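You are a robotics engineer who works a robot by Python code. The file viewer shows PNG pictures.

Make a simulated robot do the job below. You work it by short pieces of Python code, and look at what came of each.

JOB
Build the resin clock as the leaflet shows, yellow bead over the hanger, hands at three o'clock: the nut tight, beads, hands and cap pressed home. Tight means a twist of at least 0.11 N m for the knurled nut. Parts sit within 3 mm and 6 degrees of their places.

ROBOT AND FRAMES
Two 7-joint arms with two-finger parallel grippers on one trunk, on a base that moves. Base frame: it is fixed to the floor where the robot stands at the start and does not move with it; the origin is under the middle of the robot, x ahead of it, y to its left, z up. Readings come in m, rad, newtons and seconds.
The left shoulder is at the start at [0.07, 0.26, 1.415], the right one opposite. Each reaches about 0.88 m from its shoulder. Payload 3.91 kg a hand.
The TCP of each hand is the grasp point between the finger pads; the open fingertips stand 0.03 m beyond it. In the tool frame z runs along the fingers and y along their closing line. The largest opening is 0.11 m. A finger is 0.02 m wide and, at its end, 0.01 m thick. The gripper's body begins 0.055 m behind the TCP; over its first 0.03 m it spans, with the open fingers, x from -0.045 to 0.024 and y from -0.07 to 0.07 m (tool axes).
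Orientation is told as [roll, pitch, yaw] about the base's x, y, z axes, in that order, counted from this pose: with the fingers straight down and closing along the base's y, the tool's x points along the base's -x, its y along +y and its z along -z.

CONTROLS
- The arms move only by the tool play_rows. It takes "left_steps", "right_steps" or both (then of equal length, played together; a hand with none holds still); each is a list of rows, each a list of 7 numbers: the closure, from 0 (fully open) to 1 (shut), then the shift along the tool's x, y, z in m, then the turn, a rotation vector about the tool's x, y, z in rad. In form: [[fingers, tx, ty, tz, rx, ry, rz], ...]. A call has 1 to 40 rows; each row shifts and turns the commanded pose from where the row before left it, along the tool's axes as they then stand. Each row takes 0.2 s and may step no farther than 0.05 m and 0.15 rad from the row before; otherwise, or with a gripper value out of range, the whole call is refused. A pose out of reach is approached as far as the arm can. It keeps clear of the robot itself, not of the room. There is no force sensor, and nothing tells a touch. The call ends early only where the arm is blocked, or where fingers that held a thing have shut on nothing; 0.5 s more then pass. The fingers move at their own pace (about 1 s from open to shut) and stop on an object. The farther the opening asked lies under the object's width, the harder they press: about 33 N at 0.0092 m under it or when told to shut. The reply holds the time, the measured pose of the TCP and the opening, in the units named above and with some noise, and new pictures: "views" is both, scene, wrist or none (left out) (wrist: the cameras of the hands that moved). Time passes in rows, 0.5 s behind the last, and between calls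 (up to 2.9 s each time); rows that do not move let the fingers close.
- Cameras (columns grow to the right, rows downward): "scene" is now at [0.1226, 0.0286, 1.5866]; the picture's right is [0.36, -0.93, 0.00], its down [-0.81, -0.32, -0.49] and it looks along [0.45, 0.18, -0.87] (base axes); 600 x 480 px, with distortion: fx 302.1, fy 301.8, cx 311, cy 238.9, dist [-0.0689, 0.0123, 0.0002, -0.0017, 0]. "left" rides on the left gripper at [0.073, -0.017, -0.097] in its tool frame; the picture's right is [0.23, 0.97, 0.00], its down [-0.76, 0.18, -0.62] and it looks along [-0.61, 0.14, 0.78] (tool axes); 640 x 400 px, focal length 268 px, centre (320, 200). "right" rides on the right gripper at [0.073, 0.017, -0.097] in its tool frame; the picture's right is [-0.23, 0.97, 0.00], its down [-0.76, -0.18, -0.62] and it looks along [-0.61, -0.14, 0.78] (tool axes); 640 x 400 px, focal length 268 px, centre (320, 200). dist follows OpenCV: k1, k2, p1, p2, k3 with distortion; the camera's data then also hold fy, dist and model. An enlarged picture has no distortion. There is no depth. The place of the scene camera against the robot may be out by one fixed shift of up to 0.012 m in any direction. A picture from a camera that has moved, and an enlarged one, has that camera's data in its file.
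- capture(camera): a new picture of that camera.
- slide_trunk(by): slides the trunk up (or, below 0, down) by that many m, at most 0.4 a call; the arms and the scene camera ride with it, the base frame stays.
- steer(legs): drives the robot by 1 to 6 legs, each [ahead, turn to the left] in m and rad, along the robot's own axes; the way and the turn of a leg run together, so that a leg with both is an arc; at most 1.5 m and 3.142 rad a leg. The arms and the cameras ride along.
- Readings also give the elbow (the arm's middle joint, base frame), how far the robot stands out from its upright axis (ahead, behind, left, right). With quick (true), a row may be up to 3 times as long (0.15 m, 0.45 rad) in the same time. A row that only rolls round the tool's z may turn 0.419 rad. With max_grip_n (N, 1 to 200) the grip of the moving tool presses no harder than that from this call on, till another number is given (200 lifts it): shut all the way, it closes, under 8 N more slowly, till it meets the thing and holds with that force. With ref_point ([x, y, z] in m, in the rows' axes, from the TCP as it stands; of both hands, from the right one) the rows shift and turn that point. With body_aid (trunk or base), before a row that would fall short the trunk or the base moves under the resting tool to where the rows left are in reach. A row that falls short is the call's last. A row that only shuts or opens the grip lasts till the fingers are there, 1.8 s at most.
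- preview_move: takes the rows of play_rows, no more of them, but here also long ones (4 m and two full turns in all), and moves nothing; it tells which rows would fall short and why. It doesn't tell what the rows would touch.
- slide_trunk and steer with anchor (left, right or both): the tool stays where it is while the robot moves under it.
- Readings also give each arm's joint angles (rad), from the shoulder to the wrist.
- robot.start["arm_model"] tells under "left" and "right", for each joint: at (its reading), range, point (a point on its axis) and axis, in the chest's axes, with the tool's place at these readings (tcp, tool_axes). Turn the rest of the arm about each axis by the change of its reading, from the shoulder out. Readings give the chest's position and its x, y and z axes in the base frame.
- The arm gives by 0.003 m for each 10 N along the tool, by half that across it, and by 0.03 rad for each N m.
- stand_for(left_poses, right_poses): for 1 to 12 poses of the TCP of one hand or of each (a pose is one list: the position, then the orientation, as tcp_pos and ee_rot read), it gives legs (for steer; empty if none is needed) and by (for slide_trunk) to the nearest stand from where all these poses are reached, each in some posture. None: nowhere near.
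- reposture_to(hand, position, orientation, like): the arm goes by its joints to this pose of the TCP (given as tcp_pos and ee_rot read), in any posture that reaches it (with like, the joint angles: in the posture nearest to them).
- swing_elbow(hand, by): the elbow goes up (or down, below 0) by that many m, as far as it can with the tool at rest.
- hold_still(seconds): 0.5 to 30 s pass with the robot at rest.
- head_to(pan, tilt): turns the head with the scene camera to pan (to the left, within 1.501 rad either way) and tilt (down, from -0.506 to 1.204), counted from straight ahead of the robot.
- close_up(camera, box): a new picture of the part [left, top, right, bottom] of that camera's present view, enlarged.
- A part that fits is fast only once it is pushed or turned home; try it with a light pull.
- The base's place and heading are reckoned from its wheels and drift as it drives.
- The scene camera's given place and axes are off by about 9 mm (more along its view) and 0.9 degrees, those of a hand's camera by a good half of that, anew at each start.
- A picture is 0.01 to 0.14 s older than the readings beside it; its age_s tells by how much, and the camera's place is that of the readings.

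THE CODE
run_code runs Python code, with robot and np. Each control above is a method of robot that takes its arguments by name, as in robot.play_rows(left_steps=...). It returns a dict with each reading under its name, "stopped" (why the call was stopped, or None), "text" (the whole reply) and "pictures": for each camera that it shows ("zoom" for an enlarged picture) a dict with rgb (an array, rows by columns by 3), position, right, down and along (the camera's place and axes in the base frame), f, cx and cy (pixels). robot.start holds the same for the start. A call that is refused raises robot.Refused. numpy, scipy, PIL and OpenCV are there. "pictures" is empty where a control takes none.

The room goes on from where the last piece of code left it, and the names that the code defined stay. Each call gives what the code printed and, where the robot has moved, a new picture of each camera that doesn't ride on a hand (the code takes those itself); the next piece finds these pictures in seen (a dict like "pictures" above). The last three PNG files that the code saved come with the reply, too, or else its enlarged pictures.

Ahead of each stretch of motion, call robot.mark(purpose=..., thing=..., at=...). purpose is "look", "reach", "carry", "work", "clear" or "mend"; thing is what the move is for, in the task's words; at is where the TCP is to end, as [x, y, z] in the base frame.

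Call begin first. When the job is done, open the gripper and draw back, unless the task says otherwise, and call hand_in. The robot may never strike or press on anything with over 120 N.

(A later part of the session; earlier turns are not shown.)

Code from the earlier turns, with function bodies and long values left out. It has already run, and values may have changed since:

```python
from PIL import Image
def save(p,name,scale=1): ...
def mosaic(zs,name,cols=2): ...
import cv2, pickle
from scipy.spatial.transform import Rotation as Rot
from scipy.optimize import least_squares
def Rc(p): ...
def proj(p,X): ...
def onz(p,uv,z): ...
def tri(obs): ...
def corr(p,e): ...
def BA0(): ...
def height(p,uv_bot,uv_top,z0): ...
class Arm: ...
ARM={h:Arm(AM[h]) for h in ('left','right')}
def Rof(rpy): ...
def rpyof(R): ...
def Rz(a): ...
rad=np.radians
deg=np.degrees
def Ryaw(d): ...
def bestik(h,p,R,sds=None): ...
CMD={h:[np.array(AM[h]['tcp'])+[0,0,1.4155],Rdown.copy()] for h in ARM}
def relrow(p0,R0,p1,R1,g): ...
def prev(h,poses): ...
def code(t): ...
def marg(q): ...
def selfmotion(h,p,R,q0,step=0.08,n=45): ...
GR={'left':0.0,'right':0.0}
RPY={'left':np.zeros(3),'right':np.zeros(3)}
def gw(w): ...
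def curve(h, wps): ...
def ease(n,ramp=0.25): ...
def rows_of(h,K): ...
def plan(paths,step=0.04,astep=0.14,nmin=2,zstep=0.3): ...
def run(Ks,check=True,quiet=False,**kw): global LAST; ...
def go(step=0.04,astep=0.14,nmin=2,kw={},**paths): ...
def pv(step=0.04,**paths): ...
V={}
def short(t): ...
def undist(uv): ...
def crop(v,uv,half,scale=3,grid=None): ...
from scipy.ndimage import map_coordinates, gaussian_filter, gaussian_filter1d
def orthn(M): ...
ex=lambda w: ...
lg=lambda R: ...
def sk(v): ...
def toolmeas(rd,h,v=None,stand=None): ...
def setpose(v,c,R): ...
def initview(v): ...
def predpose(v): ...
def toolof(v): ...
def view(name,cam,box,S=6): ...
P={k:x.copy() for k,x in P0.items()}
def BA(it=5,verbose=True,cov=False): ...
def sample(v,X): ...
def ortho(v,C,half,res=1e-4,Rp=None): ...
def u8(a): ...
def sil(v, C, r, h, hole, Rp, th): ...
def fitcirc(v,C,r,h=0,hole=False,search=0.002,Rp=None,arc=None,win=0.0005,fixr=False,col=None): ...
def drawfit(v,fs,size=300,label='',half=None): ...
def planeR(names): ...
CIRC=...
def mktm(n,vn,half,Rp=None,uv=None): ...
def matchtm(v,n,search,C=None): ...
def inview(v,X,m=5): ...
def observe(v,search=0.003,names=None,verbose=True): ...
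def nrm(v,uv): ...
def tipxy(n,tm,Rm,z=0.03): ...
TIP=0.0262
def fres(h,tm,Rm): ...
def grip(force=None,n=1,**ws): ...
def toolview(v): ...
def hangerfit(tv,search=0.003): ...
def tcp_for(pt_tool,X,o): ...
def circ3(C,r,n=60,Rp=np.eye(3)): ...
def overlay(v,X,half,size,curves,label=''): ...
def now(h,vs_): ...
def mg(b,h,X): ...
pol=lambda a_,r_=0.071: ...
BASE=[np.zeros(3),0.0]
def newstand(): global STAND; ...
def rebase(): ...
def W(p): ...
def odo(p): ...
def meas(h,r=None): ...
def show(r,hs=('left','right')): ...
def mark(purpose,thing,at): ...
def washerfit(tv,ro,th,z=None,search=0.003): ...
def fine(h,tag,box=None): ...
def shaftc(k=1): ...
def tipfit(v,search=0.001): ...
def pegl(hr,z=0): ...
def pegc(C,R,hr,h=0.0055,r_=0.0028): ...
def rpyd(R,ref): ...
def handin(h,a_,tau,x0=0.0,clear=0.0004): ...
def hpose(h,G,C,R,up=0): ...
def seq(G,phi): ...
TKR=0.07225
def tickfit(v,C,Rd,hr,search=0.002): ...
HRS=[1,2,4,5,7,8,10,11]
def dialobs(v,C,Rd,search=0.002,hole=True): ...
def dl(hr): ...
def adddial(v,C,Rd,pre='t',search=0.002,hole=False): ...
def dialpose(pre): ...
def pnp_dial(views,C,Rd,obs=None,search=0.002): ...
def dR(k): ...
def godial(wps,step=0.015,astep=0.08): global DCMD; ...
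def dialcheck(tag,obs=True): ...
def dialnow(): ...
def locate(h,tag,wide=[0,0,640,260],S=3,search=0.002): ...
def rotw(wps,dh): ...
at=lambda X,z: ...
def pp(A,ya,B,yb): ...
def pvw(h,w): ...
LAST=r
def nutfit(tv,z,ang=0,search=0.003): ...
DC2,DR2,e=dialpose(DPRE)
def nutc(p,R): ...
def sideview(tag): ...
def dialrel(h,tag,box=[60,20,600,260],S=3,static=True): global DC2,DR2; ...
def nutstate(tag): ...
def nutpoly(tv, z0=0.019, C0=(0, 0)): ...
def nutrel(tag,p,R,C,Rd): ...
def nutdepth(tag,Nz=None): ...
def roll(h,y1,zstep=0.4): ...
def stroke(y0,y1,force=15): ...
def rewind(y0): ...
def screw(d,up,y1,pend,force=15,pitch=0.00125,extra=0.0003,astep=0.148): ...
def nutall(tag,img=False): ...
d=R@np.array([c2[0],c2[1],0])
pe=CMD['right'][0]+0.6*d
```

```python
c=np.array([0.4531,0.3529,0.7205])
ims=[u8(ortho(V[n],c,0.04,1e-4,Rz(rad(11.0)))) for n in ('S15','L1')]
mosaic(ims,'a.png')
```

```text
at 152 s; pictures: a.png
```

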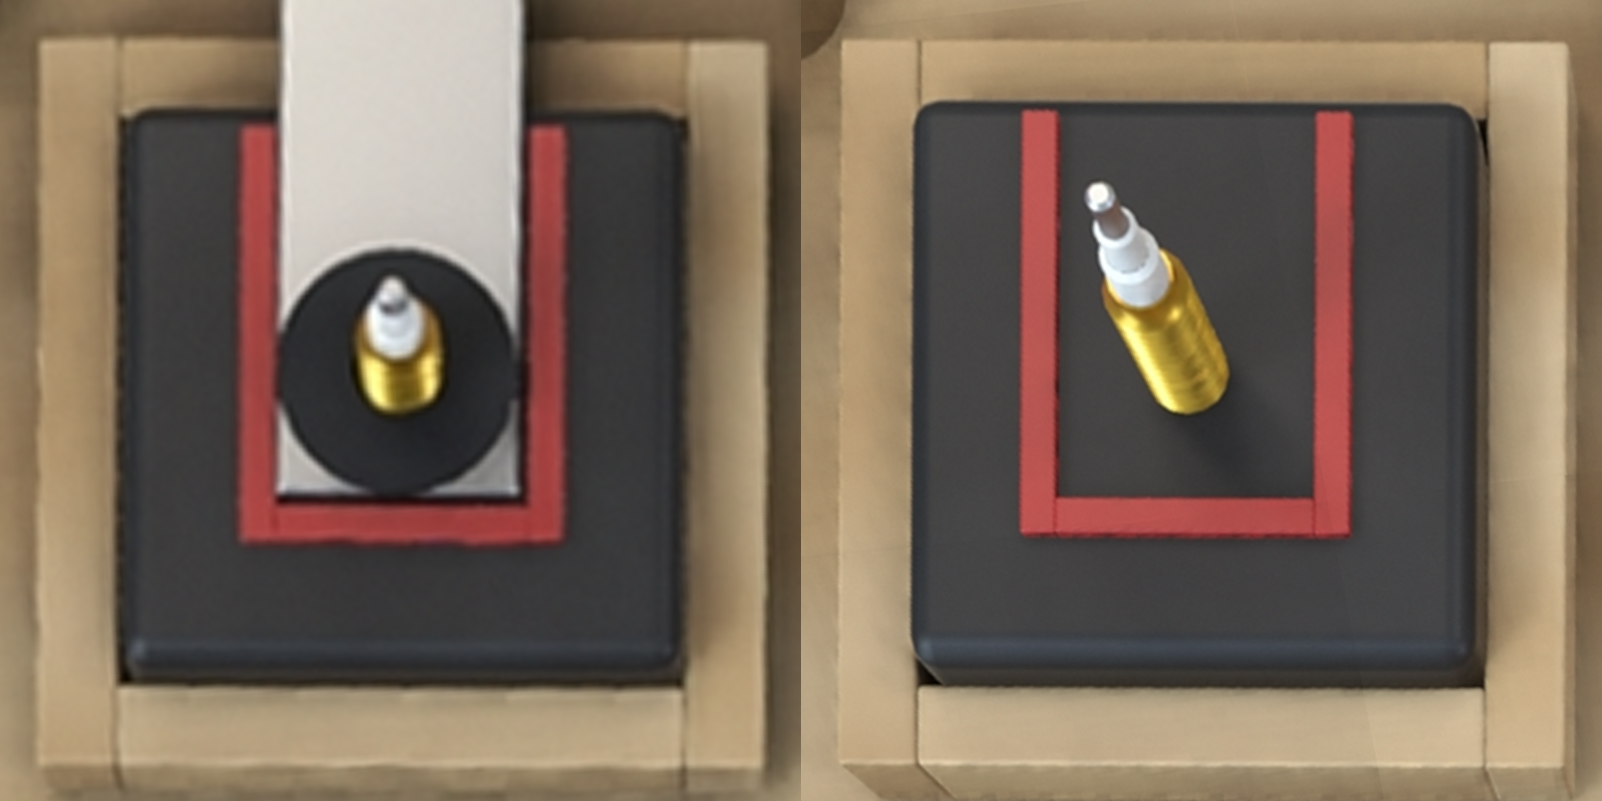

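```python
r=go(right=[(CMD['right'][0],22,None)],astep=0.08);print(r['right_joint angles'],r['right_ee_rot'])
p,R,C,Rd,c2,fa=nutall('45')
```

```text
right cmd [0.4541 0.3529 0.7642] err mm [-0.7 -0.   1.4] mrad [-2.7  3.8 -2.7] w 0.0185 q [ 0.1  -0.05 -0.72  1.33 -0.18 -1.44  0.8 ] elb [0.3  0.09 1.03] H 1.4007
[0.096, -0.054, -0.721, 1.328, -0.185, -1.438, 0.805] [-0.001, 0.005, 0.367]
R45 dial [0.4543 0.3529 0.7369] [-0.1811  0.0673  6.8257] [[2, 4, 8, 10]] 0.4 []
nut bottom in dial [-0.9288  0.021   2.258 ] tcp err [-0.3909  0.0829  1.4148]
45 nut top above dial: by axis 8.04 by size [-0.47  0.17  8.75] in tool [-0.22  0.08 19.93] flat angle -0.5 0.49 tips above dial 2.48
45 tip above nut top 15.6 nut in tool [-0.22  0.08 19.93] flat -0.5 0.49 1.0
cmd yaw 22.0 hand lag mrad -2.8 dial 6.83 nut vs dial mod30 14.51
at 153 s; pictures: scene, a.png
```

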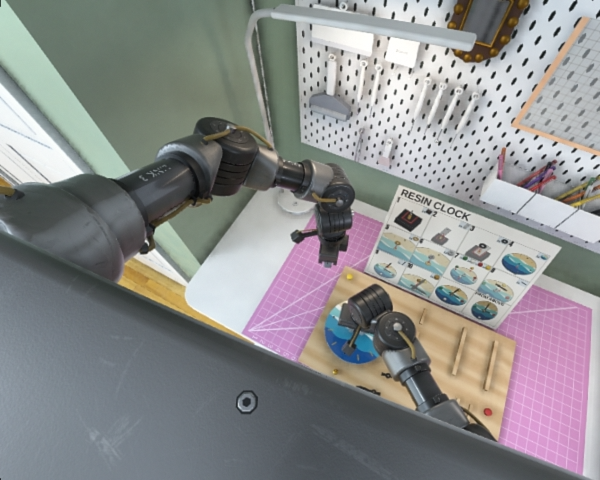

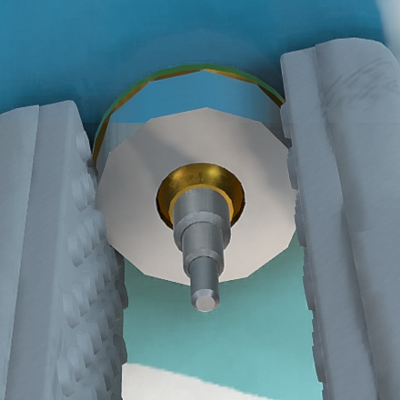

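```python
r=go(right=[(CMD['right'][0]-[0,0,0.0002],-8,None)],astep=0.12);print(r['right_joint angles'],r['right_ee_rot'])
p,R,C,Rd,c2,fa=nutall('46')
def leftdial(tag):
    vl=view('L'+tag+'w','left',[0,100,320,300],S=4);setpose(vl,V['L28w']['position'],Rc(V['L28w']))
    f=fitcirc(vl,P['white'],*CIRC['white']);f0=fitcirc(V['L28w'],P['white'],*CIRC['white'])
    C,Rd,k,e=pnp_dial([vl],DC2,DR2,search=0.003);print('left sees dial',C,Rot.from_matrix(Rd).as_euler('xyz',degrees=True),k,round(e,1),'white shift',1000*(f['C']-f0['C']))
C_,Rd_,k,e=pnp_dial([V['L28w']],DC2,Rz(rad(10.8)),search=0.003);print('before',C_,Rot.from_matrix(Rd_).as_euler('xyz',degrees=True))
leftdial('46')
```

```text
right cmd [0.4541 0.3529 0.764 ] err mm [0.7 0.6 2. ] mrad [-0.8  2.1  1.1] w 0.0184 q [ 0.07 -0.08 -0.73  1.33  0.08 -1.44  1.07] elb [0.3  0.1  1.03] H 1.4008
[0.072, -0.08, -0.731, 1.33, 0.08, -1.438, 1.073] [-0.002, 0.003, -0.154]
R46 dial [0.4534 0.3529 0.7361] [-0.052   0.0865  6.501 ] [[1, 4, 5, 10, 11]] 0.6 ['min_hub', 'yellow']
nut bottom in dial [0.6482 0.053  2.7199] tcp err [0.2112 0.1038 1.2495]
46 nut top above dial: by axis 7.85 by size [-0.42  0.37  8.69] in tool [ 1.36  0.09 20.45] flat angle -4.5 0.65 tips above dial 2.94
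46 tip above nut top 15.63 nut in tool [ 1.36  0.09 20.45] flat -4.5 0.65 1.0
cmd yaw -8.0 hand lag mrad 0.0 dial 6.5 nut vs dial mod30 11.0
before [0.4534 0.3528 0.7357] [ 0.0247 -0.0154 10.9038]
left sees dial [0.4542 0.3523 0.7358] [-0.0478 -0.0425  6.5096] [[1, 5, 7, 10, 11]] 0.4 white shift [ 1.1865 -0.071   0.    ]
at 155 s; pictures: scene, a.png
```

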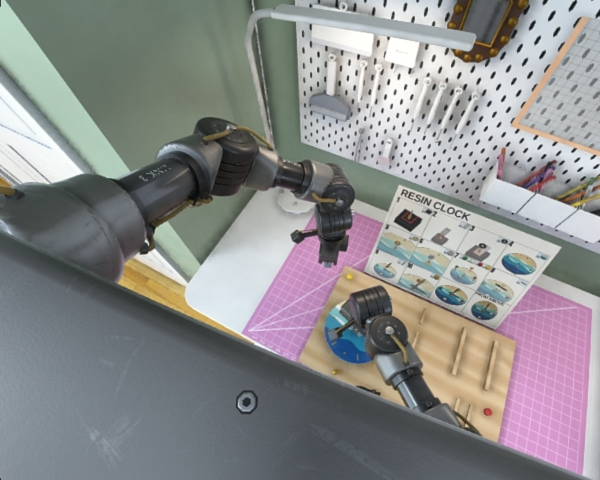

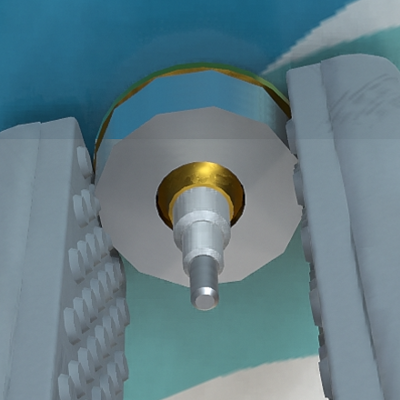

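```python
r=go(right=[(CMD['right'][0]-[0.0003,0,0],-28,None)],astep=0.08,kw=dict(max_grip_n=200));print(r['right_joint angles'],r['right_ee_rot'])
p,R,C,Rd,c2,fa=nutall('47');leftdial('47')
```

```text
right cmd [0.4538 0.3529 0.764 ] err mm [-0.2 -0.2  1.6] mrad [-0.2 -1.9  9.6] w 0.0176 q [ 0.06 -0.1  -0.74  1.33  0.26 -1.43  1.25] elb [0.29 0.11 1.03] H 1.4007
[0.058, -0.099, -0.744, 1.326, 0.26, -1.431, 1.25] [0.001, -0.001, -0.494]
R47 dial [0.4534 0.3527 0.736 ] [0.1391 0.1683 6.0444] [[4, 5, 10, 11]] 0.4 ['min_hub', 'yellow']
nut bottom in dial [-0.3347  0.3566  2.6713] tcp err [-0.6064  0.0693  1.125 ]
47 nut top above dial: by axis 7.81 by size [-0.25  0.35  8.46] in tool [ 0.14  0.09 20.64] flat angle 9.75 1.05 tips above dial 2.9
47 tip above nut top 15.67 nut in tool [ 0.14  0.09 20.64] flat 9.75 1.05 0.73
cmd yaw -28.0 hand lag mrad 10.7 dial 6.04 nut vs dial mod30 6.32
left sees dial [0.4542 0.3519 0.7358] [ 0.0125 -0.0452  6.0731] [[1, 2, 5, 7, 10, 11]] 0.6 white shift [ 1.1523 -0.4056  0.    ]
at 156 s; pictures: scene, a.png
```

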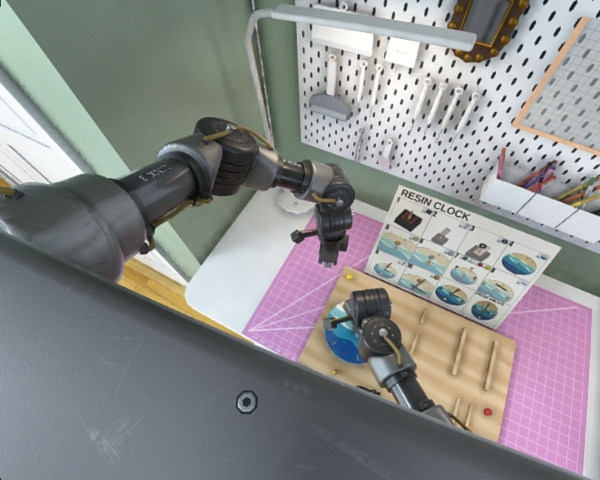

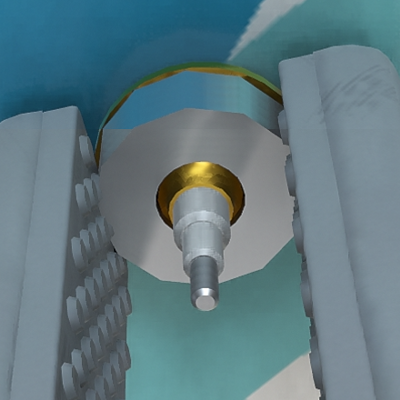

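```python
mark('clear','knurled nut',CMD['right'][0]+[0,0,0.035])
r=grip(right=0.03);print(r['right_joint angles'],r['right_ee_rot'])
p,R,C,Rd,c2,fa=nutall('48');leftdial('48')
```

```text
right cmd [0.4538 0.3529 0.764 ] err mm [-0.  -0.7  1.3] mrad [-2.1 -1.8 -1.8] w 0.0298 q [ 0.06 -0.1  -0.74  1.32  0.26 -1.43  1.26] elb [0.29 0.1  1.03] H 1.4007
[0.058, -0.099, -0.744, 1.325, 0.265, -1.431, 1.257] [-0.001, -0.002, -0.505]
R48 dial [0.4534 0.3526 0.736 ] [0.0074 0.0612 6.0155] [[1, 2, 4, 5, 10, 11]] 0.6 ['min_hub', 'yellow']
nut bottom in dial [-0.2963  0.238   2.4389] tcp err [-0.6156 -0.1336  0.8589]
48 nut top above dial: by axis 7.8 by size [-0.25  0.34  8.45] in tool [ 0.25  0.15 20.42] flat angle 10.25 0.61 tips above dial 2.66
48 tip above nut top 15.67 nut in tool [ 0.25  0.15 20.42] flat 10.25 0.61 0.87
cmd yaw -28.0 hand lag mrad -1.7 dial 6.02 nut vs dial mod30 6.14
left sees dial [0.4542 0.352  0.7357] [ 0.0322 -0.0198  6.0129] [[1, 2, 5, 7, 10, 11]] 0.5 white shift [ 1.2145 -0.2546  0.    ]
at 157 s; pictures: scene, a.png
```

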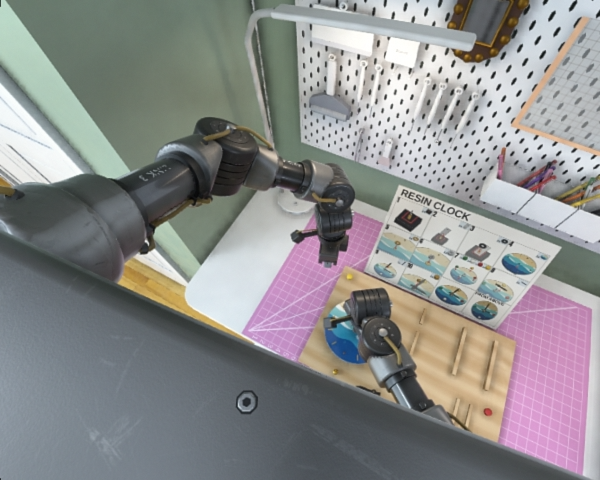

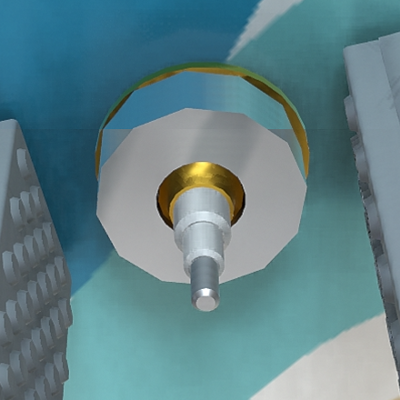

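```python
DC2=np.r_[C[:2],0.7360];A=6.02;DR2=Rz(rad(A));NUT0=rpyd(R,-28)[2]+fa;print('nut flats at',NUT0)
pg=DC2+DR2@pegl(3);p=CMD['right'][0].copy()
mark('mend','dial',at(pg,0.763))
r=go(right=[(p+[0,0,0.028],None,None),((p+at(pg,p[2]))/2+[0,0,0.033],-8,0.02),(at(pg,0.782),A,0.018),(at(pg,0.7632),A,None)],step=0.02)
def dialrel(h,tag,box=[0,20,640,260],S=3,static=True):
    global DC2,DR2
    v=view(tag+'w',h,box,S=S)
    if static: observe(v,0.002,verbose=False);BA(3,verbose=False)
    C,Rd,k,e=pnp_dial([v],DC2,DR2,search=0.004)
    C,Rd,k,e=pnp_dial([v],C,Rd,search=0.001)
    p,R=toolof(v);print(tag,'dial',C,Rot.from_matrix(Rd).as_euler('xyz',degrees=True),k,round(e,1),list(v['obs']))
    DC2=np.r_[C[:2],0.7360];DR2=Rz(np.arctan2(Rd[1,0],Rd[0,0]));return p,R,C,Rd
def nutang(v,C,Rd):
    X=C+0.0085*Rd[:,2];d=Rd.T@(X-v['position']);aa=deg(np.arctan2(d[1],d[0]))
    X=fitcirc(v,X,0.0098,0,False,0.0012,Rd,fixr=True)['C']
    th=rad(aa+np.r_[np.arange(25,336,1.0)]);s=np.arange(0.0092,0.0105,2e-5)
    nr=np.outer(np.cos(th),Rd[:,0])+np.outer(np.sin(th),Rd[:,1]);pr=sample(v,X+s[None,:,None]*nr[:,None])
    g=np.linalg.norm(gaussian_filter1d(pr,2.5,axis=1,order=1),axis=2);rr=s[g.argmax(1)];best=None
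    for a0 in np.arange(-15,15,0.1):
        m=1/np.cos((th-rad(a0)+np.pi/12)%(np.pi/6)-np.pi/12);A_=np.c_[m,np.cos(th),np.sin(th)];w=np.ones(len(th))
        for _ in range(5):
            x=np.linalg.lstsq(A_*w[:,None],rr*w,rcond=None)[0];e=rr-A_@x;w=1/np.sqrt(1+(e/4e-5)**2)
        c=np.sum(np.log1p((e/4e-5)**2))
        if best is None or c<best[0]: best=(c,a0,x)
    return round(best[1],2),round(best[0]/len(th),2),X
def boxat(v,X,w=106,h_=66):
    uv=(proj(v,X)-[v['cx'],v['cy']])/v['f']*268.5+[320,200];x0=int(np.clip(uv[0]-w/2,0,640-w-1));y0=int(np.clip(uv[1]-h_/2,0,400-h_-1));return [x0,y0,x0+w,y0+h_]
def pegstate(tag):
    p,R,C,Rd=dialrel('right','R'+tag);v=fine('right','R'+tag,boxat(V['R'+tag+'w'],C+[0,0,0.008]));a_,q,X=nutang(v,C,Rd);yd=deg(np.arctan2(Rd[1,0],Rd[0,0]))
    l=R.T@(C+Rd@pegl(3)-p);print('peg in tool',1000*l,'nut vs dial',a_,q,'nut abs',round(a_+yd,2),'tcp err in tool',1000*R.T@(p-CMD['right'][0]))
    mosaic([cv2.resize(V['R'+tag+'w']['rgb'],None,fx=0.45,fy=0.45),u8(ortho(v,X,0.012,0.75e-4,Rd))],'a.png');return p,R,C,Rd,l
p,R,C,Rd,l=pegstate('49')
```

```text
nut flats at -17.84873188849042
right cmd [0.4608 0.282  0.7632] err mm [-0.3  0.3  1.2] mrad [-1.2  2.1 -2.9] w 0.0196 q [-0.03  0.02 -0.6   1.49 -0.02 -1.46  0.79] elb [0.27 0.05 1.02] H 1.4007
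Traceback (most recent call last):
  File "code90", line 32, in <module>
    p,R,C,Rd,l=pegstate('49')
               ~~~~~~~~^^^^^^
  File "code90", line 29, in pegstate
    p,R,C,Rd=dialrel('right','R'+tag);v=fine('right','R'+tag,boxat(V['R'+tag+'w'],C+[0,0,0.008]));a_,q,X=nutang(v,C,Rd);yd=deg(np.arctan2(Rd[1,0],Rd[0,0]))
             ~~~~~~~^^^^^^^^^^^^^^^^^
  File "code90", line 10, in dialrel
    C,Rd,k,e=pnp_dial([v],C,Rd,search=0.001)
             ~~~~~~~~^^^^^^^^^^^^^^^^^^^^^^^
  File "code51", line 9, in pnp_dial
    s=least_squares(res,np.zeros(6),x_scale=0.001,loss='soft_l1');return C+s.x[:3],ex(s.x[3:])@Rd,[list(o) for o in obs],np.abs(s.fun[6:]).max()
                                                                                                                         ~~~~~~~~~~~~~~~~~~~~~^^
ValueError: zero-size array to reduction operation maximum which has no identity
at 160 s; pictures: scene, 1188_zoom.png, 1189_zoom.png, 1190_zoom.png
```

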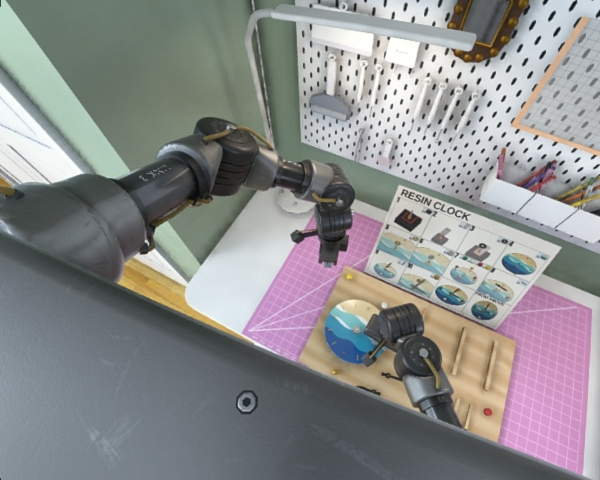

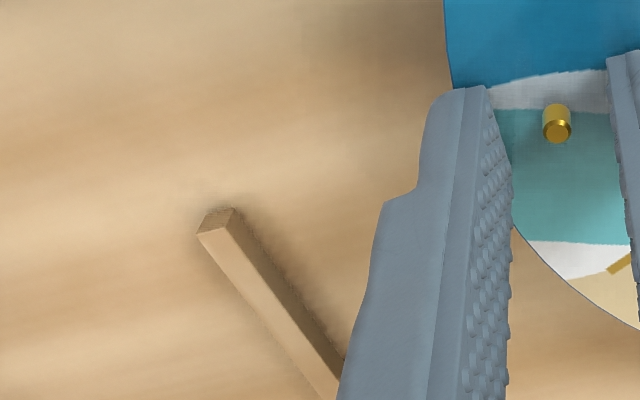

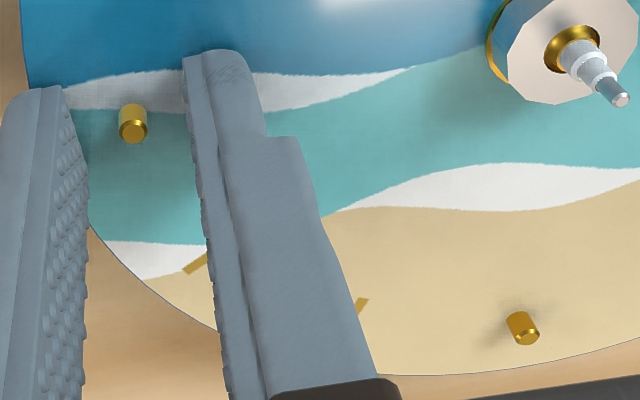

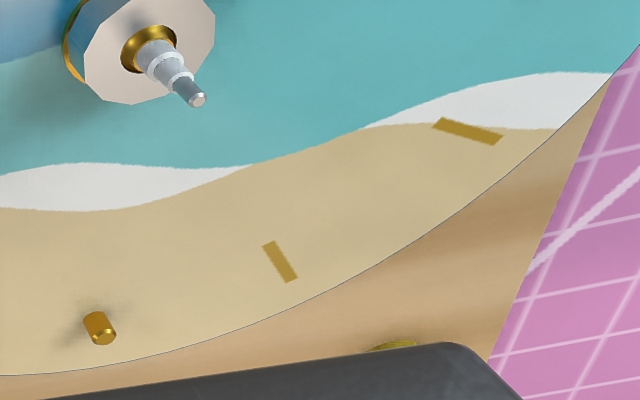

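```python
v=V['R49w'];print(list(v['obs']),v.get('perr'),DC2,A)
o=dialobs(v,DC2,DR2,0.004);print({k:np.round(uv-proj(v,DC2+DR2@dl(k)),1) for k,uv in o.items()})
im=v['rgb'].copy()
for hr in HRS: u=proj(v,DC2+DR2@dl(hr));cv2.circle(im,(int(u[0]),int(u[1])),4,(255,0,255),-1)
Image.fromarray(cv2.resize(im,None,fx=0.6,fy=0.6)).save('a.png')
```

```text
['min_hub'] [-0.0002 -0.0002  0.0001 -0.0001  0.0001 -0.0001] [0.4534 0.3526 0.736 ] 6.02
{4: array([ 1.7, -0.8]), 10: array([ 2.8, -0.9]), 11: array([ 2.5, -0.8]), 0: array([25.5, 20.6])}
at 160 s; pictures: a.png
```

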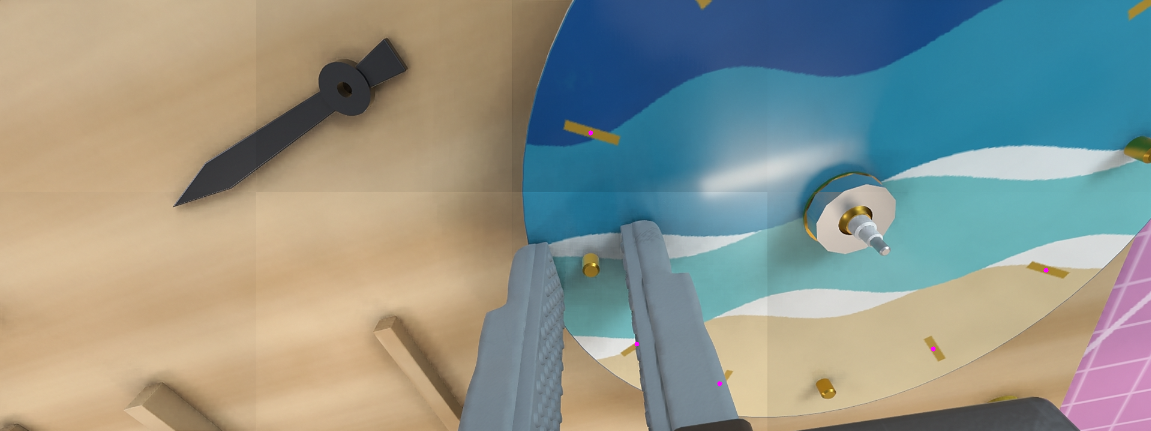

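```python
FREE=[3,6,9,12]
def dl(hr): return np.zeros(3) if hr==0 else (pegl(hr,0.0025) if hr%3==0 else TKR*Rz(rad(-30*hr))[:,0])
def dialobs(v,C,Rd,search=0.002,hole=False):
    o={}
    for hr in HRS:
        X,sc=tickfit(v,C,Rd,hr,search)
        if sc>0.7: o[hr]=proj(v,X)
    if v['cam']!='scene':
      for hr in FREE:
        X=C+Rd@dl(hr)
        if inview(v,X,25):
            f=fitcirc(v,X,0.0025,0.005,False,min(search,0.0025),Rd,win=0.0003)
            if f['inl']>0.75 and abs(f['r']-0.0025)<0.00013 and f['g']>4: o[hr]=f['uv']
    return o
def pnp_dial(views,C,Rd,obs=None,search=0.002):
    obs=obs or [dialobs(v,C,Rd,search) for v in views]
    def res(x):
        R=ex(x[3:])@Rd;r=[x[:3]/0.004,R[:2,2]/0.003,[x[5]/0.05]]
        for v,o in zip(views,obs):
            for hr,uv in o.items(): r.append((proj(v,C+x[:3]+R@dl(hr))-uv)/(0.8 if hr%3==0 else 0.4))
        return np.concatenate(r)
    s=least_squares(res,np.zeros(6),x_scale=0.001,loss='soft_l1');return C+s.x[:3],ex(s.x[3:])@Rd,[list(o) for o in obs],np.abs(np.r_[0,s.fun[6:]]).max()
p,R,C,Rd,l=pegstate('49')
print('earlier',nutang(V['R48'],*pnp_dial([V['R48w']],DC2,DR2)[:2])[:2])
```

```text
R49 dial [0.4532 0.3529 0.7361] [-0.033   0.0169  6.0681] [[4, 10, 11, 3]] 0.4 ['min_hub']
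peg in tool [-0.3242  0.0466 28.0416] nut vs dial 6.1 0.11 nut abs 12.17 tcp err in tool [ 0.3707  0.3091 -1.0131]
earlier (np.float64(6.1), np.float64(0.49))
at 160 s; pictures: a.png
```

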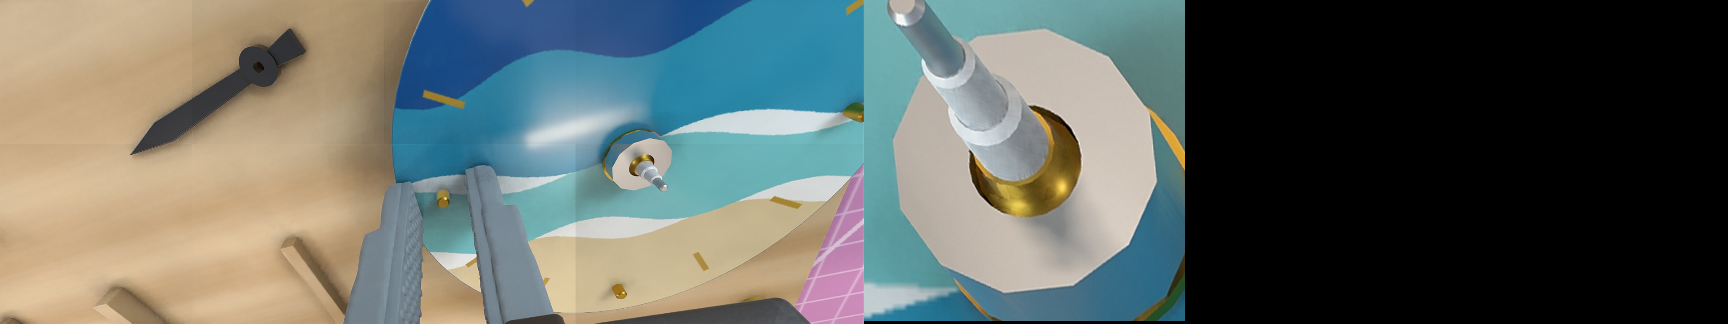

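```python
h='right';p0=CMD[h][0]-[0,0,0.0008]
run({h:np.array([np.r_[p0,0,0,A,GR[h]],np.r_[p0,0,0,A,1.0]])},max_grip_n=5)
def swing(da):
    p0=CMD['right'][0].copy();y0=RPY['right'][2];piv=p0+Rz(rad(y0))@np.array([0,0.071,0])
    return run(plan({'right':lambda s:np.r_[piv+Rz(rad(da*s))@(p0-piv),0,0,y0+da*s,1.0]},step=0.0016))
r=swing(7.0)
p,R,C,Rd,l=pegstate('50')
```

```text
right cmd [0.4608 0.282  0.7624] err mm [-0.9  0.5  2. ] mrad [ 1.   1.9 -2.9] w 0.0046 q [-0.04  0.02 -0.6   1.5  -0.02 -1.45  0.79] elb [0.27 0.04 1.02] H 1.4007
right cmd [0.4694 0.2835 0.7624] err mm [-3.  -0.6  0.6] mrad [-4.3  3.   3.2] w 0.0046 q [-0.02  0.02 -0.58  1.48 -0.09 -1.46  0.72] elb [0.27 0.05 1.02] H 1.3994
R50 dial [0.458  0.3535 0.7358] [-0.0383  0.2839  7.5784] [[1, 4, 10, 11, 9, 12]] 1.4 []
peg in tool [-0.7182  0.1021 27.5331] nut vs dial 6.2 0.12 nut abs 13.78 tcp err in tool [ 2.686   0.0985 -0.9437]
at 163 s; pictures: scene, a.png
```

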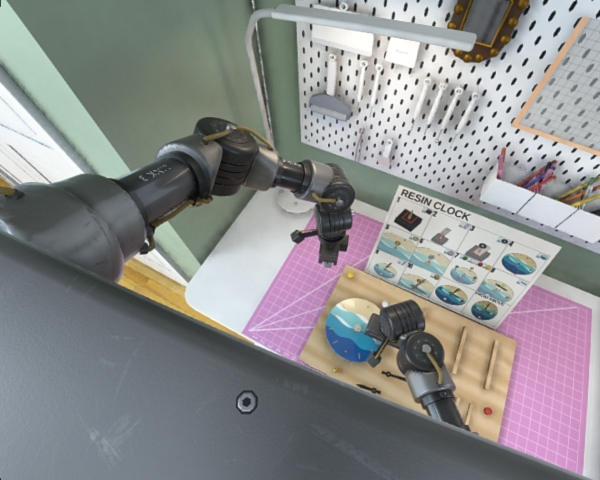

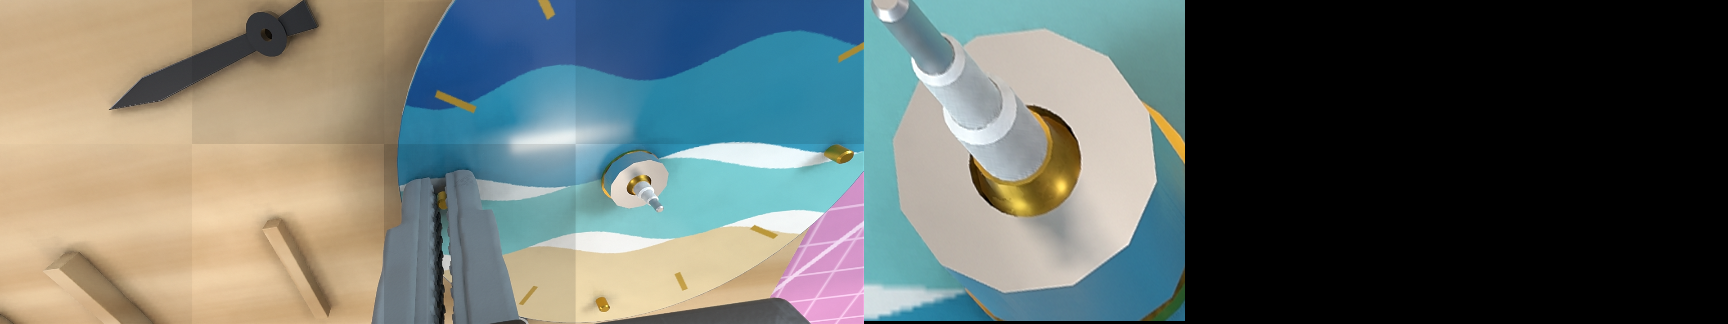

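```python
print(LAST['text'])
vs=view('S50','scene',[290,270,490,440])
for n in ('min_hub','white','red','cap','yellow'):
    f=fitcirc(vs,P[n],*CIRC[n],search=0.008);print(n,1000*(f['C']-P[n]),round(f['r']*2000,2),f['inl'])
v0=V['S28']
def shift(v0,v1,X,half=0.02,s=0.01):
    T=ortho(v0,X,half,2e-4);I=ortho(v1,X,half+s,2e-4);m=cv2.matchTemplate(I,T,cv2.TM_CCOEFF_NORMED);i,j=np.unravel_index(m.argmax(),m.shape);n=m.shape[0]//2;return round(-(i-n)*0.2,1),round(-(j-n)*0.2,1),round(float(m.max()),2)
for nm,uv,z in (('mat',(80,250),0.70),('mat2',(150,90),0.70),('board corner',(66,553),0.7085),('rail',(752,520),0.715),('rail2',(1020,650),0.722),('leaflet',(900,70),0.73)):
    print(nm,shift(v0,vs,onz(v0,uv,z),0.012))
leftdial('50')
save(vs,'a.png',0.8)
```

```text
time_s: 163.4
left_tcp_pos: [0.5653, 0.52, 0.8257]
left_ee_rot: [-0.004, 0.001, -1.071]
left_width: 0.03
left_joint angles: [1.096, 0.19, -1.899, 1.164, -1.009, -0.267, 1.211]
left_elbow: [0.4332, 0.666, 1.2205]
right_tcp_pos: [0.4736, 0.2786, 0.763]
right_ee_rot: [-0.004, 0.004, 0.215]
right_width: 0.0046
right_joint angles: [-0.017, 0.023, -0.578, 1.478, -0.089, -1.456, 0.716]
right_elbow: [0.2747, 0.0518, 1.0227]
right joints allow a turn about the tool's z of: [1.92, -6.109]
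trunk travel left (down, up): [-0.91, 0.03]
robot x, y, heading: [0.1287, 0.265, 0.265]
stands out: [0.57, 0.284, 0.384, 0.329]
chest position: [0.1245, 0.2688, 1.3994]
chest axes: [[0.9652, 0.2615, 0.0003], [-0.2615, 0.9652, -0.0002], [-0.0003, 0.0002, 1.0]]
head pan, tilt: [0.372, 1.063]
min_hub [4.4617 1.5124 0.    ] 13.96 0.7111111111111111
white [6.0054 0.46   0.    ] 16.76 0.6444444444444445
red [2.6534 1.001  0.    ] 17.94 0.8888888888888888
cap [5.4001 1.9551 0.    ] 12.55 0.9777777777777777
yellow [5.6456 0.2601 0.    ] 17.91 0.8777777777777778
mat (np.float64(0.0), np.float64(-0.2), 0.99)
mat2 (np.float64(0.0), np.float64(0.0), 0.99)
board corner (np.float64(-0.2), np.float64(0.2), 0.86)
rail (np.float64(-6.8), np.float64(-9.0), 0.34)
rail2 (np.float64(4.0), np.float64(0.8), 0.9)
leaflet (np.float64(0.2), np.float64(0.4), 1.0)
left sees dial [0.4589 0.3528 0.7358] [0.0488 0.292  7.3961] [[1, 4, 5, 7, 10, 11, 9, 12]] 0.6 white shift [3.6379 0.5147 0.    ]
at 163 s; pictures: a.png
```

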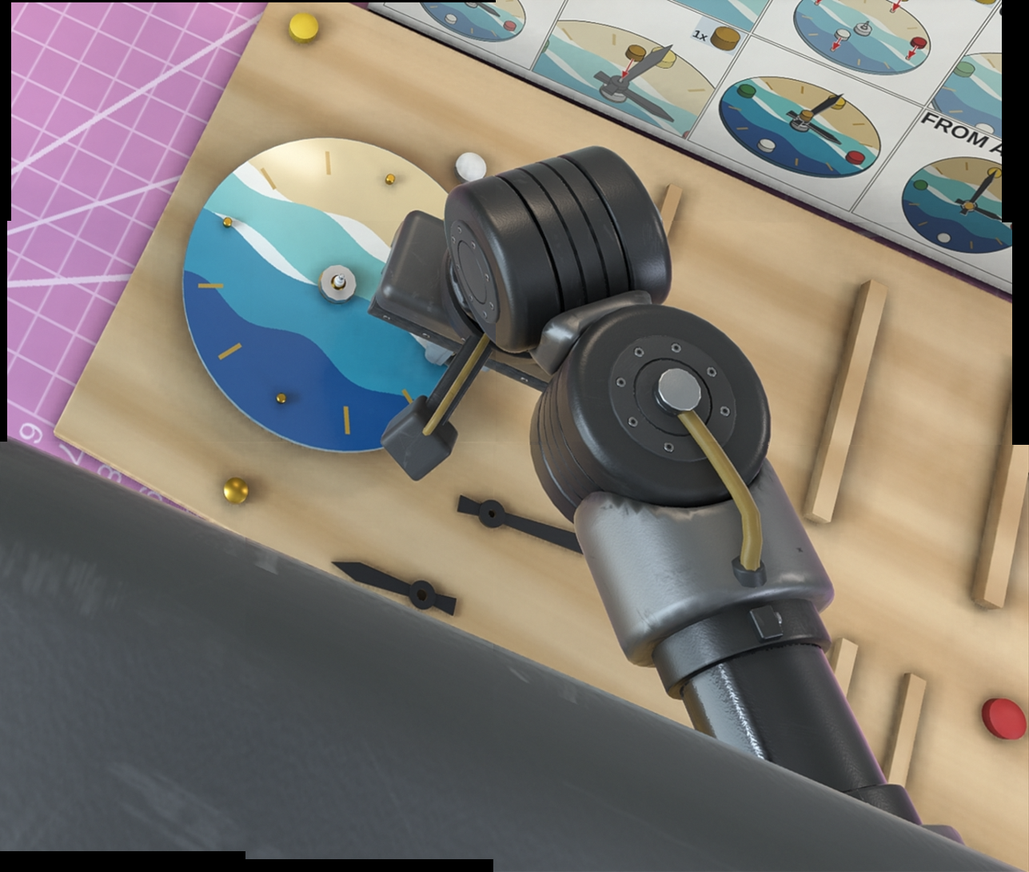

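```python
src=np.array([P[n] for n in ('min_hub','red','cap','yellow')]);dst=np.array([fitcirc(vs,P[n],*CIRC[n],search=0.008)['C'] for n in ('min_hub','red','cap','yellow')])
s=least_squares(lambda x:((src@Rz(x[2]).T+[x[0],x[1],0])-dst)[:,:2].ravel(),np.zeros(3));BT=s.x;print('board',deg(BT[2]),1000*s.fun)
def to_chest(p,R): 
    Rb=Rz(rad(BASE[1]));return Rb.T@(p-BASE[0]-[0,0,1.40]),Rb.T@R
def lhold(C,Rd,lean_dir,tau,x0=0.0072,clear=0.0006):
    R=Ryaw(lean_dir-180)@ex([0,-rad(tau),0])
    corner=C+Rd@pegl(9,clear)+Rz(rad(lean_dir))@np.array([0.0,0,0])
    return corner-R@np.array([0.0097,0,TIP]),rpyd(R,lean_dir-180),R
a=ARM['left']
for ld,tau in ((85,40),(75,40),(85,30),(75,30),(85,22)):
    pl,ol,Rl=lhold(DC2,DR2,ld,tau)
    qs=selfmotion('left',*to_chest(pl,Rl),LAST['left_joint angles'],step=0.15,n=20)
    E=np.array([BASE[0]+Rz(rad(BASE[1]))@a.fk(q,True)[2][3] for q in qs]);print(ld,tau,'elbow min dist to corner',np.hypot(E[:,0]-0.334,E[:,1]-0.886).min().round(3),'max y',E[:,1].max().round(3))
    pn=at(DC2,0.764);KR=[np.r_[CMD['right'][0]+[0,0,0.03],0,0,13,0.8],np.r_[pn+[0,0,0.03],0,0,74,0.75],np.r_[pn,0,0,74,0.75],np.r_[pn,0,0,119,0.83],np.r_[pn,0,0,119,0.83],np.r_[pn,0,0,119,0.83],np.r_[pn,0,0,90,0.83],np.r_[pn,0,0,50,0.83]]
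    KL=[np.r_[CMD['left'][0],RPY['left'],0.8]]*4+[np.r_[pl+[0,0,0.02],ol,0.82]]+[np.r_[pl,ol,0.82]]*3
    print('  ',[short(x)[:120] for x in robot.preview_move(left_steps=rows_of('left',KL),right_steps=rows_of('right',KR))['text'].split('\n')])
```

```text
board -0.3673831609957425 [-0.0865 -0.0507  0.0838 -0.0331 -0.2741 -0.0037  0.2768  0.0875]
85 40 elbow min dist to corner 0.181 max y 0.705
   ['every row is in reach']
75 40 elbow min dist to corner 0.205 max y 0.683
   ['every row is in reach']
85 30 elbow min dist to corner 0.187 max y 0.699
   ['every row is in reach']
75 30 elbow min dist to corner 0.204 max y 0.683
   ['every row is in reach']
85 22 elbow min dist to corner 0.2 max y 0.686
   ['every row is in reach']
at 163 s; pictures: scene
```

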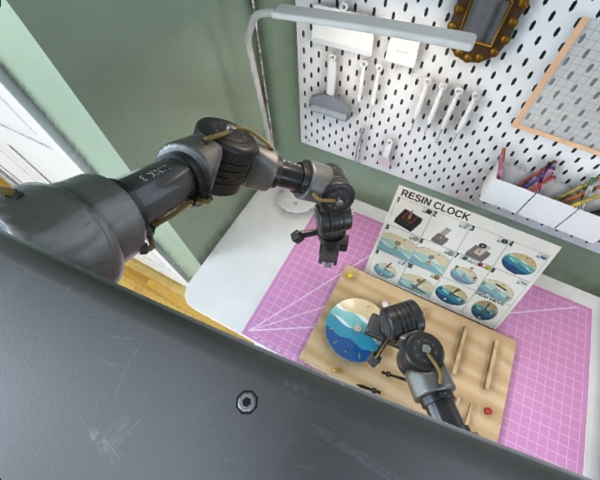

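```python
Q={n:Rz(BT[2])@P[n]+[BT[0],BT[1],0] for n in ('white','yellow','red','green','cap','min_hub','hour_hub')}
UB=11.0+deg(BT[2]);print(UB,Q)
def dialrel(h,tag,box=[0,20,640,260],S=3,static=False):
    global DC2,DR2
    v=view(tag+'w',h,box,S=S)
    C,Rd,k,e=pnp_dial([v],DC2,DR2,search=0.004)
    C,Rd,k,e=pnp_dial([v],C,Rd,search=0.001)
    p,R=toolof(v);print(tag,'dial',C,Rot.from_matrix(Rd).as_euler('xyz',degrees=True),k,round(e,1))
    DC2=np.r_[C[:2],0.7360];DR2=Rz(np.arctan2(Rd[1,0],Rd[0,0]));return p,R,C,Rd
mark('mend','knurled nut',at(DC2,0.765))
r=grip(right=0.02)
p=CMD['right'][0].copy();pn=at(DC2,0.7645)
pl,ol,Rl=lhold(DC2,DR2,88,30);pl=pl+0.002*np.array([np.cos(rad(88)),np.sin(rad(88)),0])
r=go(right=[(p+[-0.002,0,0.014],None,None),((p+pn)/2+[0,0,0.033],48,0.03),(pn+[0,0,0.029],73.8,0.03),(pn+[0,0,0.002],73.8,None)],
     left=[(pl+[0.03,0.04,0.05],[ol[0]*0.7,ol[1]*0.7,-82],0.02),(pl+[0,0.004,0.014],ol,None)],step=0.02,astep=0.148)
p,R,C,Rd,c2,fa=nutall('51')
d=R@np.array([c2[0],c2[1],0]);tips=(R.T@(C-p))[2]-TIP;print(d,tips)
```

```text
10.632616839004257 {'white': array([0.5735, 0.3287, 0.7127]), 'yellow': array([0.5889, 0.461 , 0.7128]), 'red': array([ 0.4906, -0.0355,  0.7126]), 'green': array([ 0.4153, -0.0431,  0.7126]), 'cap': array([0.3384, 0.3376, 0.7127]), 'min_hub': array([0.4144, 0.2202, 0.7108]), 'hour_hub': array([0.3574, 0.2295, 0.7107])}
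right cmd [0.4694 0.2835 0.7624] err mm [-0.4 -0.6  0.8] mrad [-4.   3.1 -4.9] w 0.0195 q [-0.01  0.02 -0.57  1.48 -0.09 -1.46  0.72] elb [0.28 0.05 1.02] H 1.3994
right cmd [0.458  0.3535 0.7665] err mm [-1.7 -0.2  0.8] mrad [-0.5 -3.  -7. ] w 0.0297 q [ 0.15 -0.03 -0.72  1.3  -0.52 -1.42  0.23] elb [0.33 0.09 1.03] H 1.3999
left cmd [0.4488 0.4346 0.7781] err mm [-0.9 -2.8  0.9] mrad [-2.2  0.4 -1.9] w 0.0211 q [ 0.9   0.35 -1.97  1.36 -0.51 -0.05  0.56] elb [0.37 0.71 1.16] H 1.3999
R51 dial [0.4578 0.354  0.7358] [-0.0154 -0.0276  7.3432] [[1, 2, 7, 8, 10, 3, 12]] 0.8
nut bottom in dial [-1.2595 -0.6359  5.3423] tcp err [-1.3238 -0.0737  1.0212]
51 nut top above dial: by axis 8.26 by size [-0.35 -0.02  8.6 ] in tool [-0.69 -0.54 23.17] flat angle 0.0 0.2 tips above dial 5.57
51 tip above nut top 15.48 nut in tool [-0.69 -0.54 23.17] flat 0.0 0.2 0.78
cmd yaw 73.8 hand lag mrad -7.4 dial 7.34 nut vs dial mod30 6.03
[0.0007 0.0005 0.    ] 0.005567405154674056
at 168 s; pictures: scene, a.png
```

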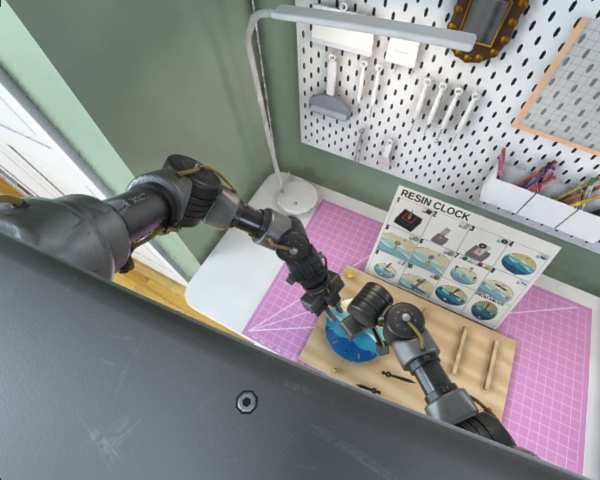

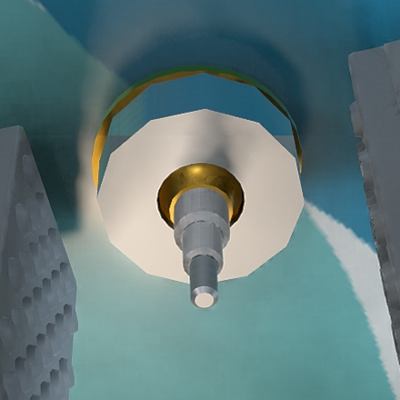

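```python
h='right';p0=CMD[h][0]+[d[0],d[1],0.0026-tips]
r=go(right=[(p0,None,None)],step=0.003)
r=grip(200,right=0.0)
r=go(right=[(p0,119,None)],astep=0.1)
p,R,C,Rd,c2,fa=nutall('52')
pL,RL,CL,RdL=dialrel('left','L52')
print('left corner in dial',1000*(RdL.T@(pL+RL@[0.0097,0,TIP]-CL)-pegl(9)))
save(V['L52w'],'b.png',0.45)
```

```text
right cmd [0.4587 0.354  0.7635] err mm [-1.  -0.3  1.4] mrad [-0.8 -3.2 -7.6] w 0.0297 q [ 0.16 -0.03 -0.73  1.29 -0.51 -1.4   0.23] elb [0.33 0.09 1.03] H 1.4005
right cmd [0.4587 0.354  0.7635] err mm [-1.3 -0.1  1.1] mrad [-0.7 -1.1  1.8] w 0.0182 q [ 0.16 -0.03 -0.73  1.29 -0.51 -1.4   0.22] elb [0.33 0.09 1.03] H 1.4005
right cmd [0.4587 0.354  0.7635] err mm [-1.2 -0.6  1.3] mrad [-0.5  0.  -0.4] w 0.0182 q [ 0.26 -0.   -0.81  1.22 -0.86 -1.32 -0.16] elb [0.37 0.09 1.04] H 1.4005
R52 dial [0.4574 0.3532 0.7363] [-0.0023  0.0227  7.6058] [[4, 5, 11, 6, 12]] 0.6
nut bottom in dial [-0.0411  0.0387  2.3649] tcp err [-1.3541 -0.4943  1.5653]
52 nut top above dial: by axis 8.54 by size [-0.07 -0.02  8.55] in tool [ 0.29  0.1  20.23] flat angle -1.25 0.23 tips above dial 2.59
52 tip above nut top 12.31 nut in tool [ 0.29  0.1  20.23] flat -1.25 0.23 0.61
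cmd yaw 119.0 hand lag mrad -0.6 dial 7.61 nut vs dial mod30 20.11
Traceback (most recent call last):
  File "code96", line 6, in dialrel
    C,Rd,k,e=pnp_dial([v],DC2,DR2,search=0.004)
             ~~~~~~~~^^^^^^^^^^^^^^^^^^^^^^^^^^
  File "code92", line 16, in pnp_dial
    obs=obs or [dialobs(v,C,Rd,search) for v in views]
                ~~~~~~~^^^^^^^^^^^^^^^
  File "code92", line 12, in dialobs
    f=fitcirc(v,X,0.0025,0.005,False,min(search,0.0025),Rd,win=0.0003)
  File "code23", line 99, in fitcirc
    i,j=int(round(n-l[0]/rs)),int(round(n-l[1]/rs));sl=np.s_[i-m:i+m+1,j-m:j+m+1];acc=acc+np.sqrt(mag(gx[sl]*np.cos(t)+gy[sl]*np.sin(t)))
                                                                                      ~~~^~~~~~~~~~~~~~~~~~~~~~~~~~~~~~~~~~~~~~~~~~~~~~~~
ValueError: operands could not be broadcast together with shapes (25,25) (25,0)
at 171 s; pictures: scene, a.png
```

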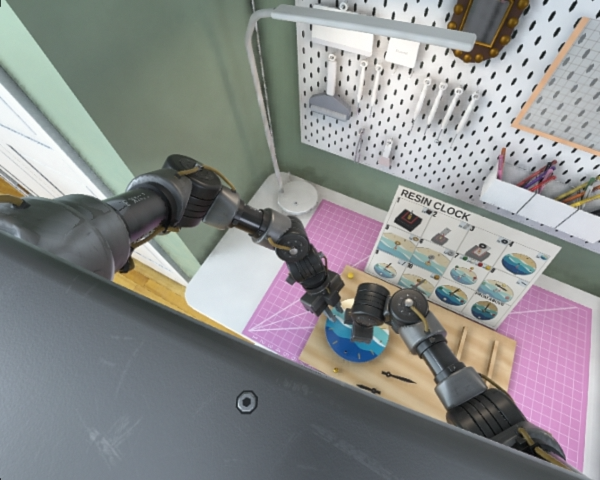

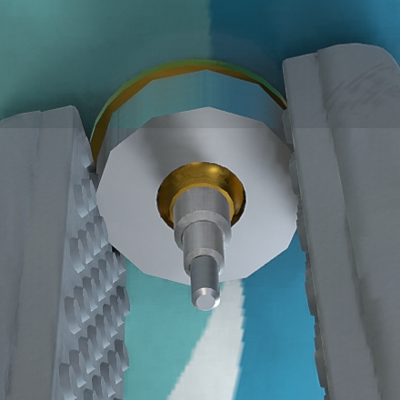

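```python
_fitcirc=fitcirc
def fitcirc(v,C,r,*a_,**k):
    try: return _fitcirc(v,C,r,*a_,**k)
    except ValueError: return dict(C=np.array(C),r=0,inl=0,g=0,pts=circ3(C,r),px=1,uv=proj(v,C))
def peg_by_left(tag):
    v=view(tag,'left',[200,70,430,215],S=4);pL,RL=toolof(v);X=DC2+DR2@dl(9)
    f=fitcirc(v,X,0.0025,0.005,False,0.002,DR2,win=0.0003);o=dialobs(v,DC2,DR2,0.003)
    c=pL+RL@[0.0097,0,TIP];print('peg',f['C'],round(2000*f['r'],2),round(f['inl'],2),list(o),'corner-peg',1000*(c-f['C']+[0,0,0.0025]))
    mosaic([overlay(v,X,200,500,[f['pts']])],'a.png',1);return f['C'],c
pgc,cor=peg_by_left('L52')
CL,RdL,k,e=pnp_dial([V['L52w']],DC2,DR2,search=0.004);print(CL,Rot.from_matrix(RdL).as_euler('xyz',degrees=True),k,e,CL+RdL@dl(9))
```

```text
peg [0.4483 0.4251 0.7385] 5.19 0.69 [7, 8] corner-peg [ 0.4577  1.9646 16.066 ]
[0.4578 0.3544 0.7356] [ 0.0336 -0.0083  7.7419] [[8, 11, 9]] 0.7553275650777636 [0.4483 0.4248 0.7382]
at 171 s; pictures: a.png
```

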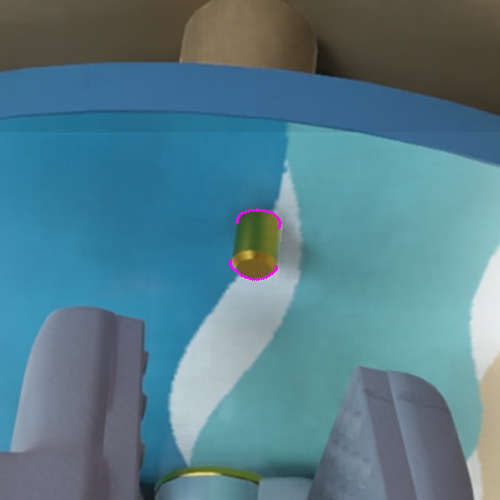

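```python
T=CMD['left'][0]+[-0.0005,0,-0.0150]
mark('mend','dial',T)
r=go(left=[(T,None,0.018)],step=0.006)
pm,Rm=meas('left');c=pm+Rm@[0.0097,0,TIP];print('corner',1000*(c-pgc+[0,0,0.0025]))
pgc,cor=peg_by_left('L53')
```

```text
left cmd [0.4483 0.4346 0.7631] err mm [ 0.5 -2.4  1.3] mrad [-2.5 -0.  -1.5] w 0.018 q [ 0.88  0.32 -1.97  1.3  -0.49 -0.02  0.53] elb [0.37 0.7  1.15] H 1.4005
corner [0.3862 2.3237 0.9499]
peg [0.4485 0.425  0.7385] 5.29 0.57 [8, 10] corner-peg [0.2005 2.0458 1.0348]
at 172 s; pictures: scene, a.png
```

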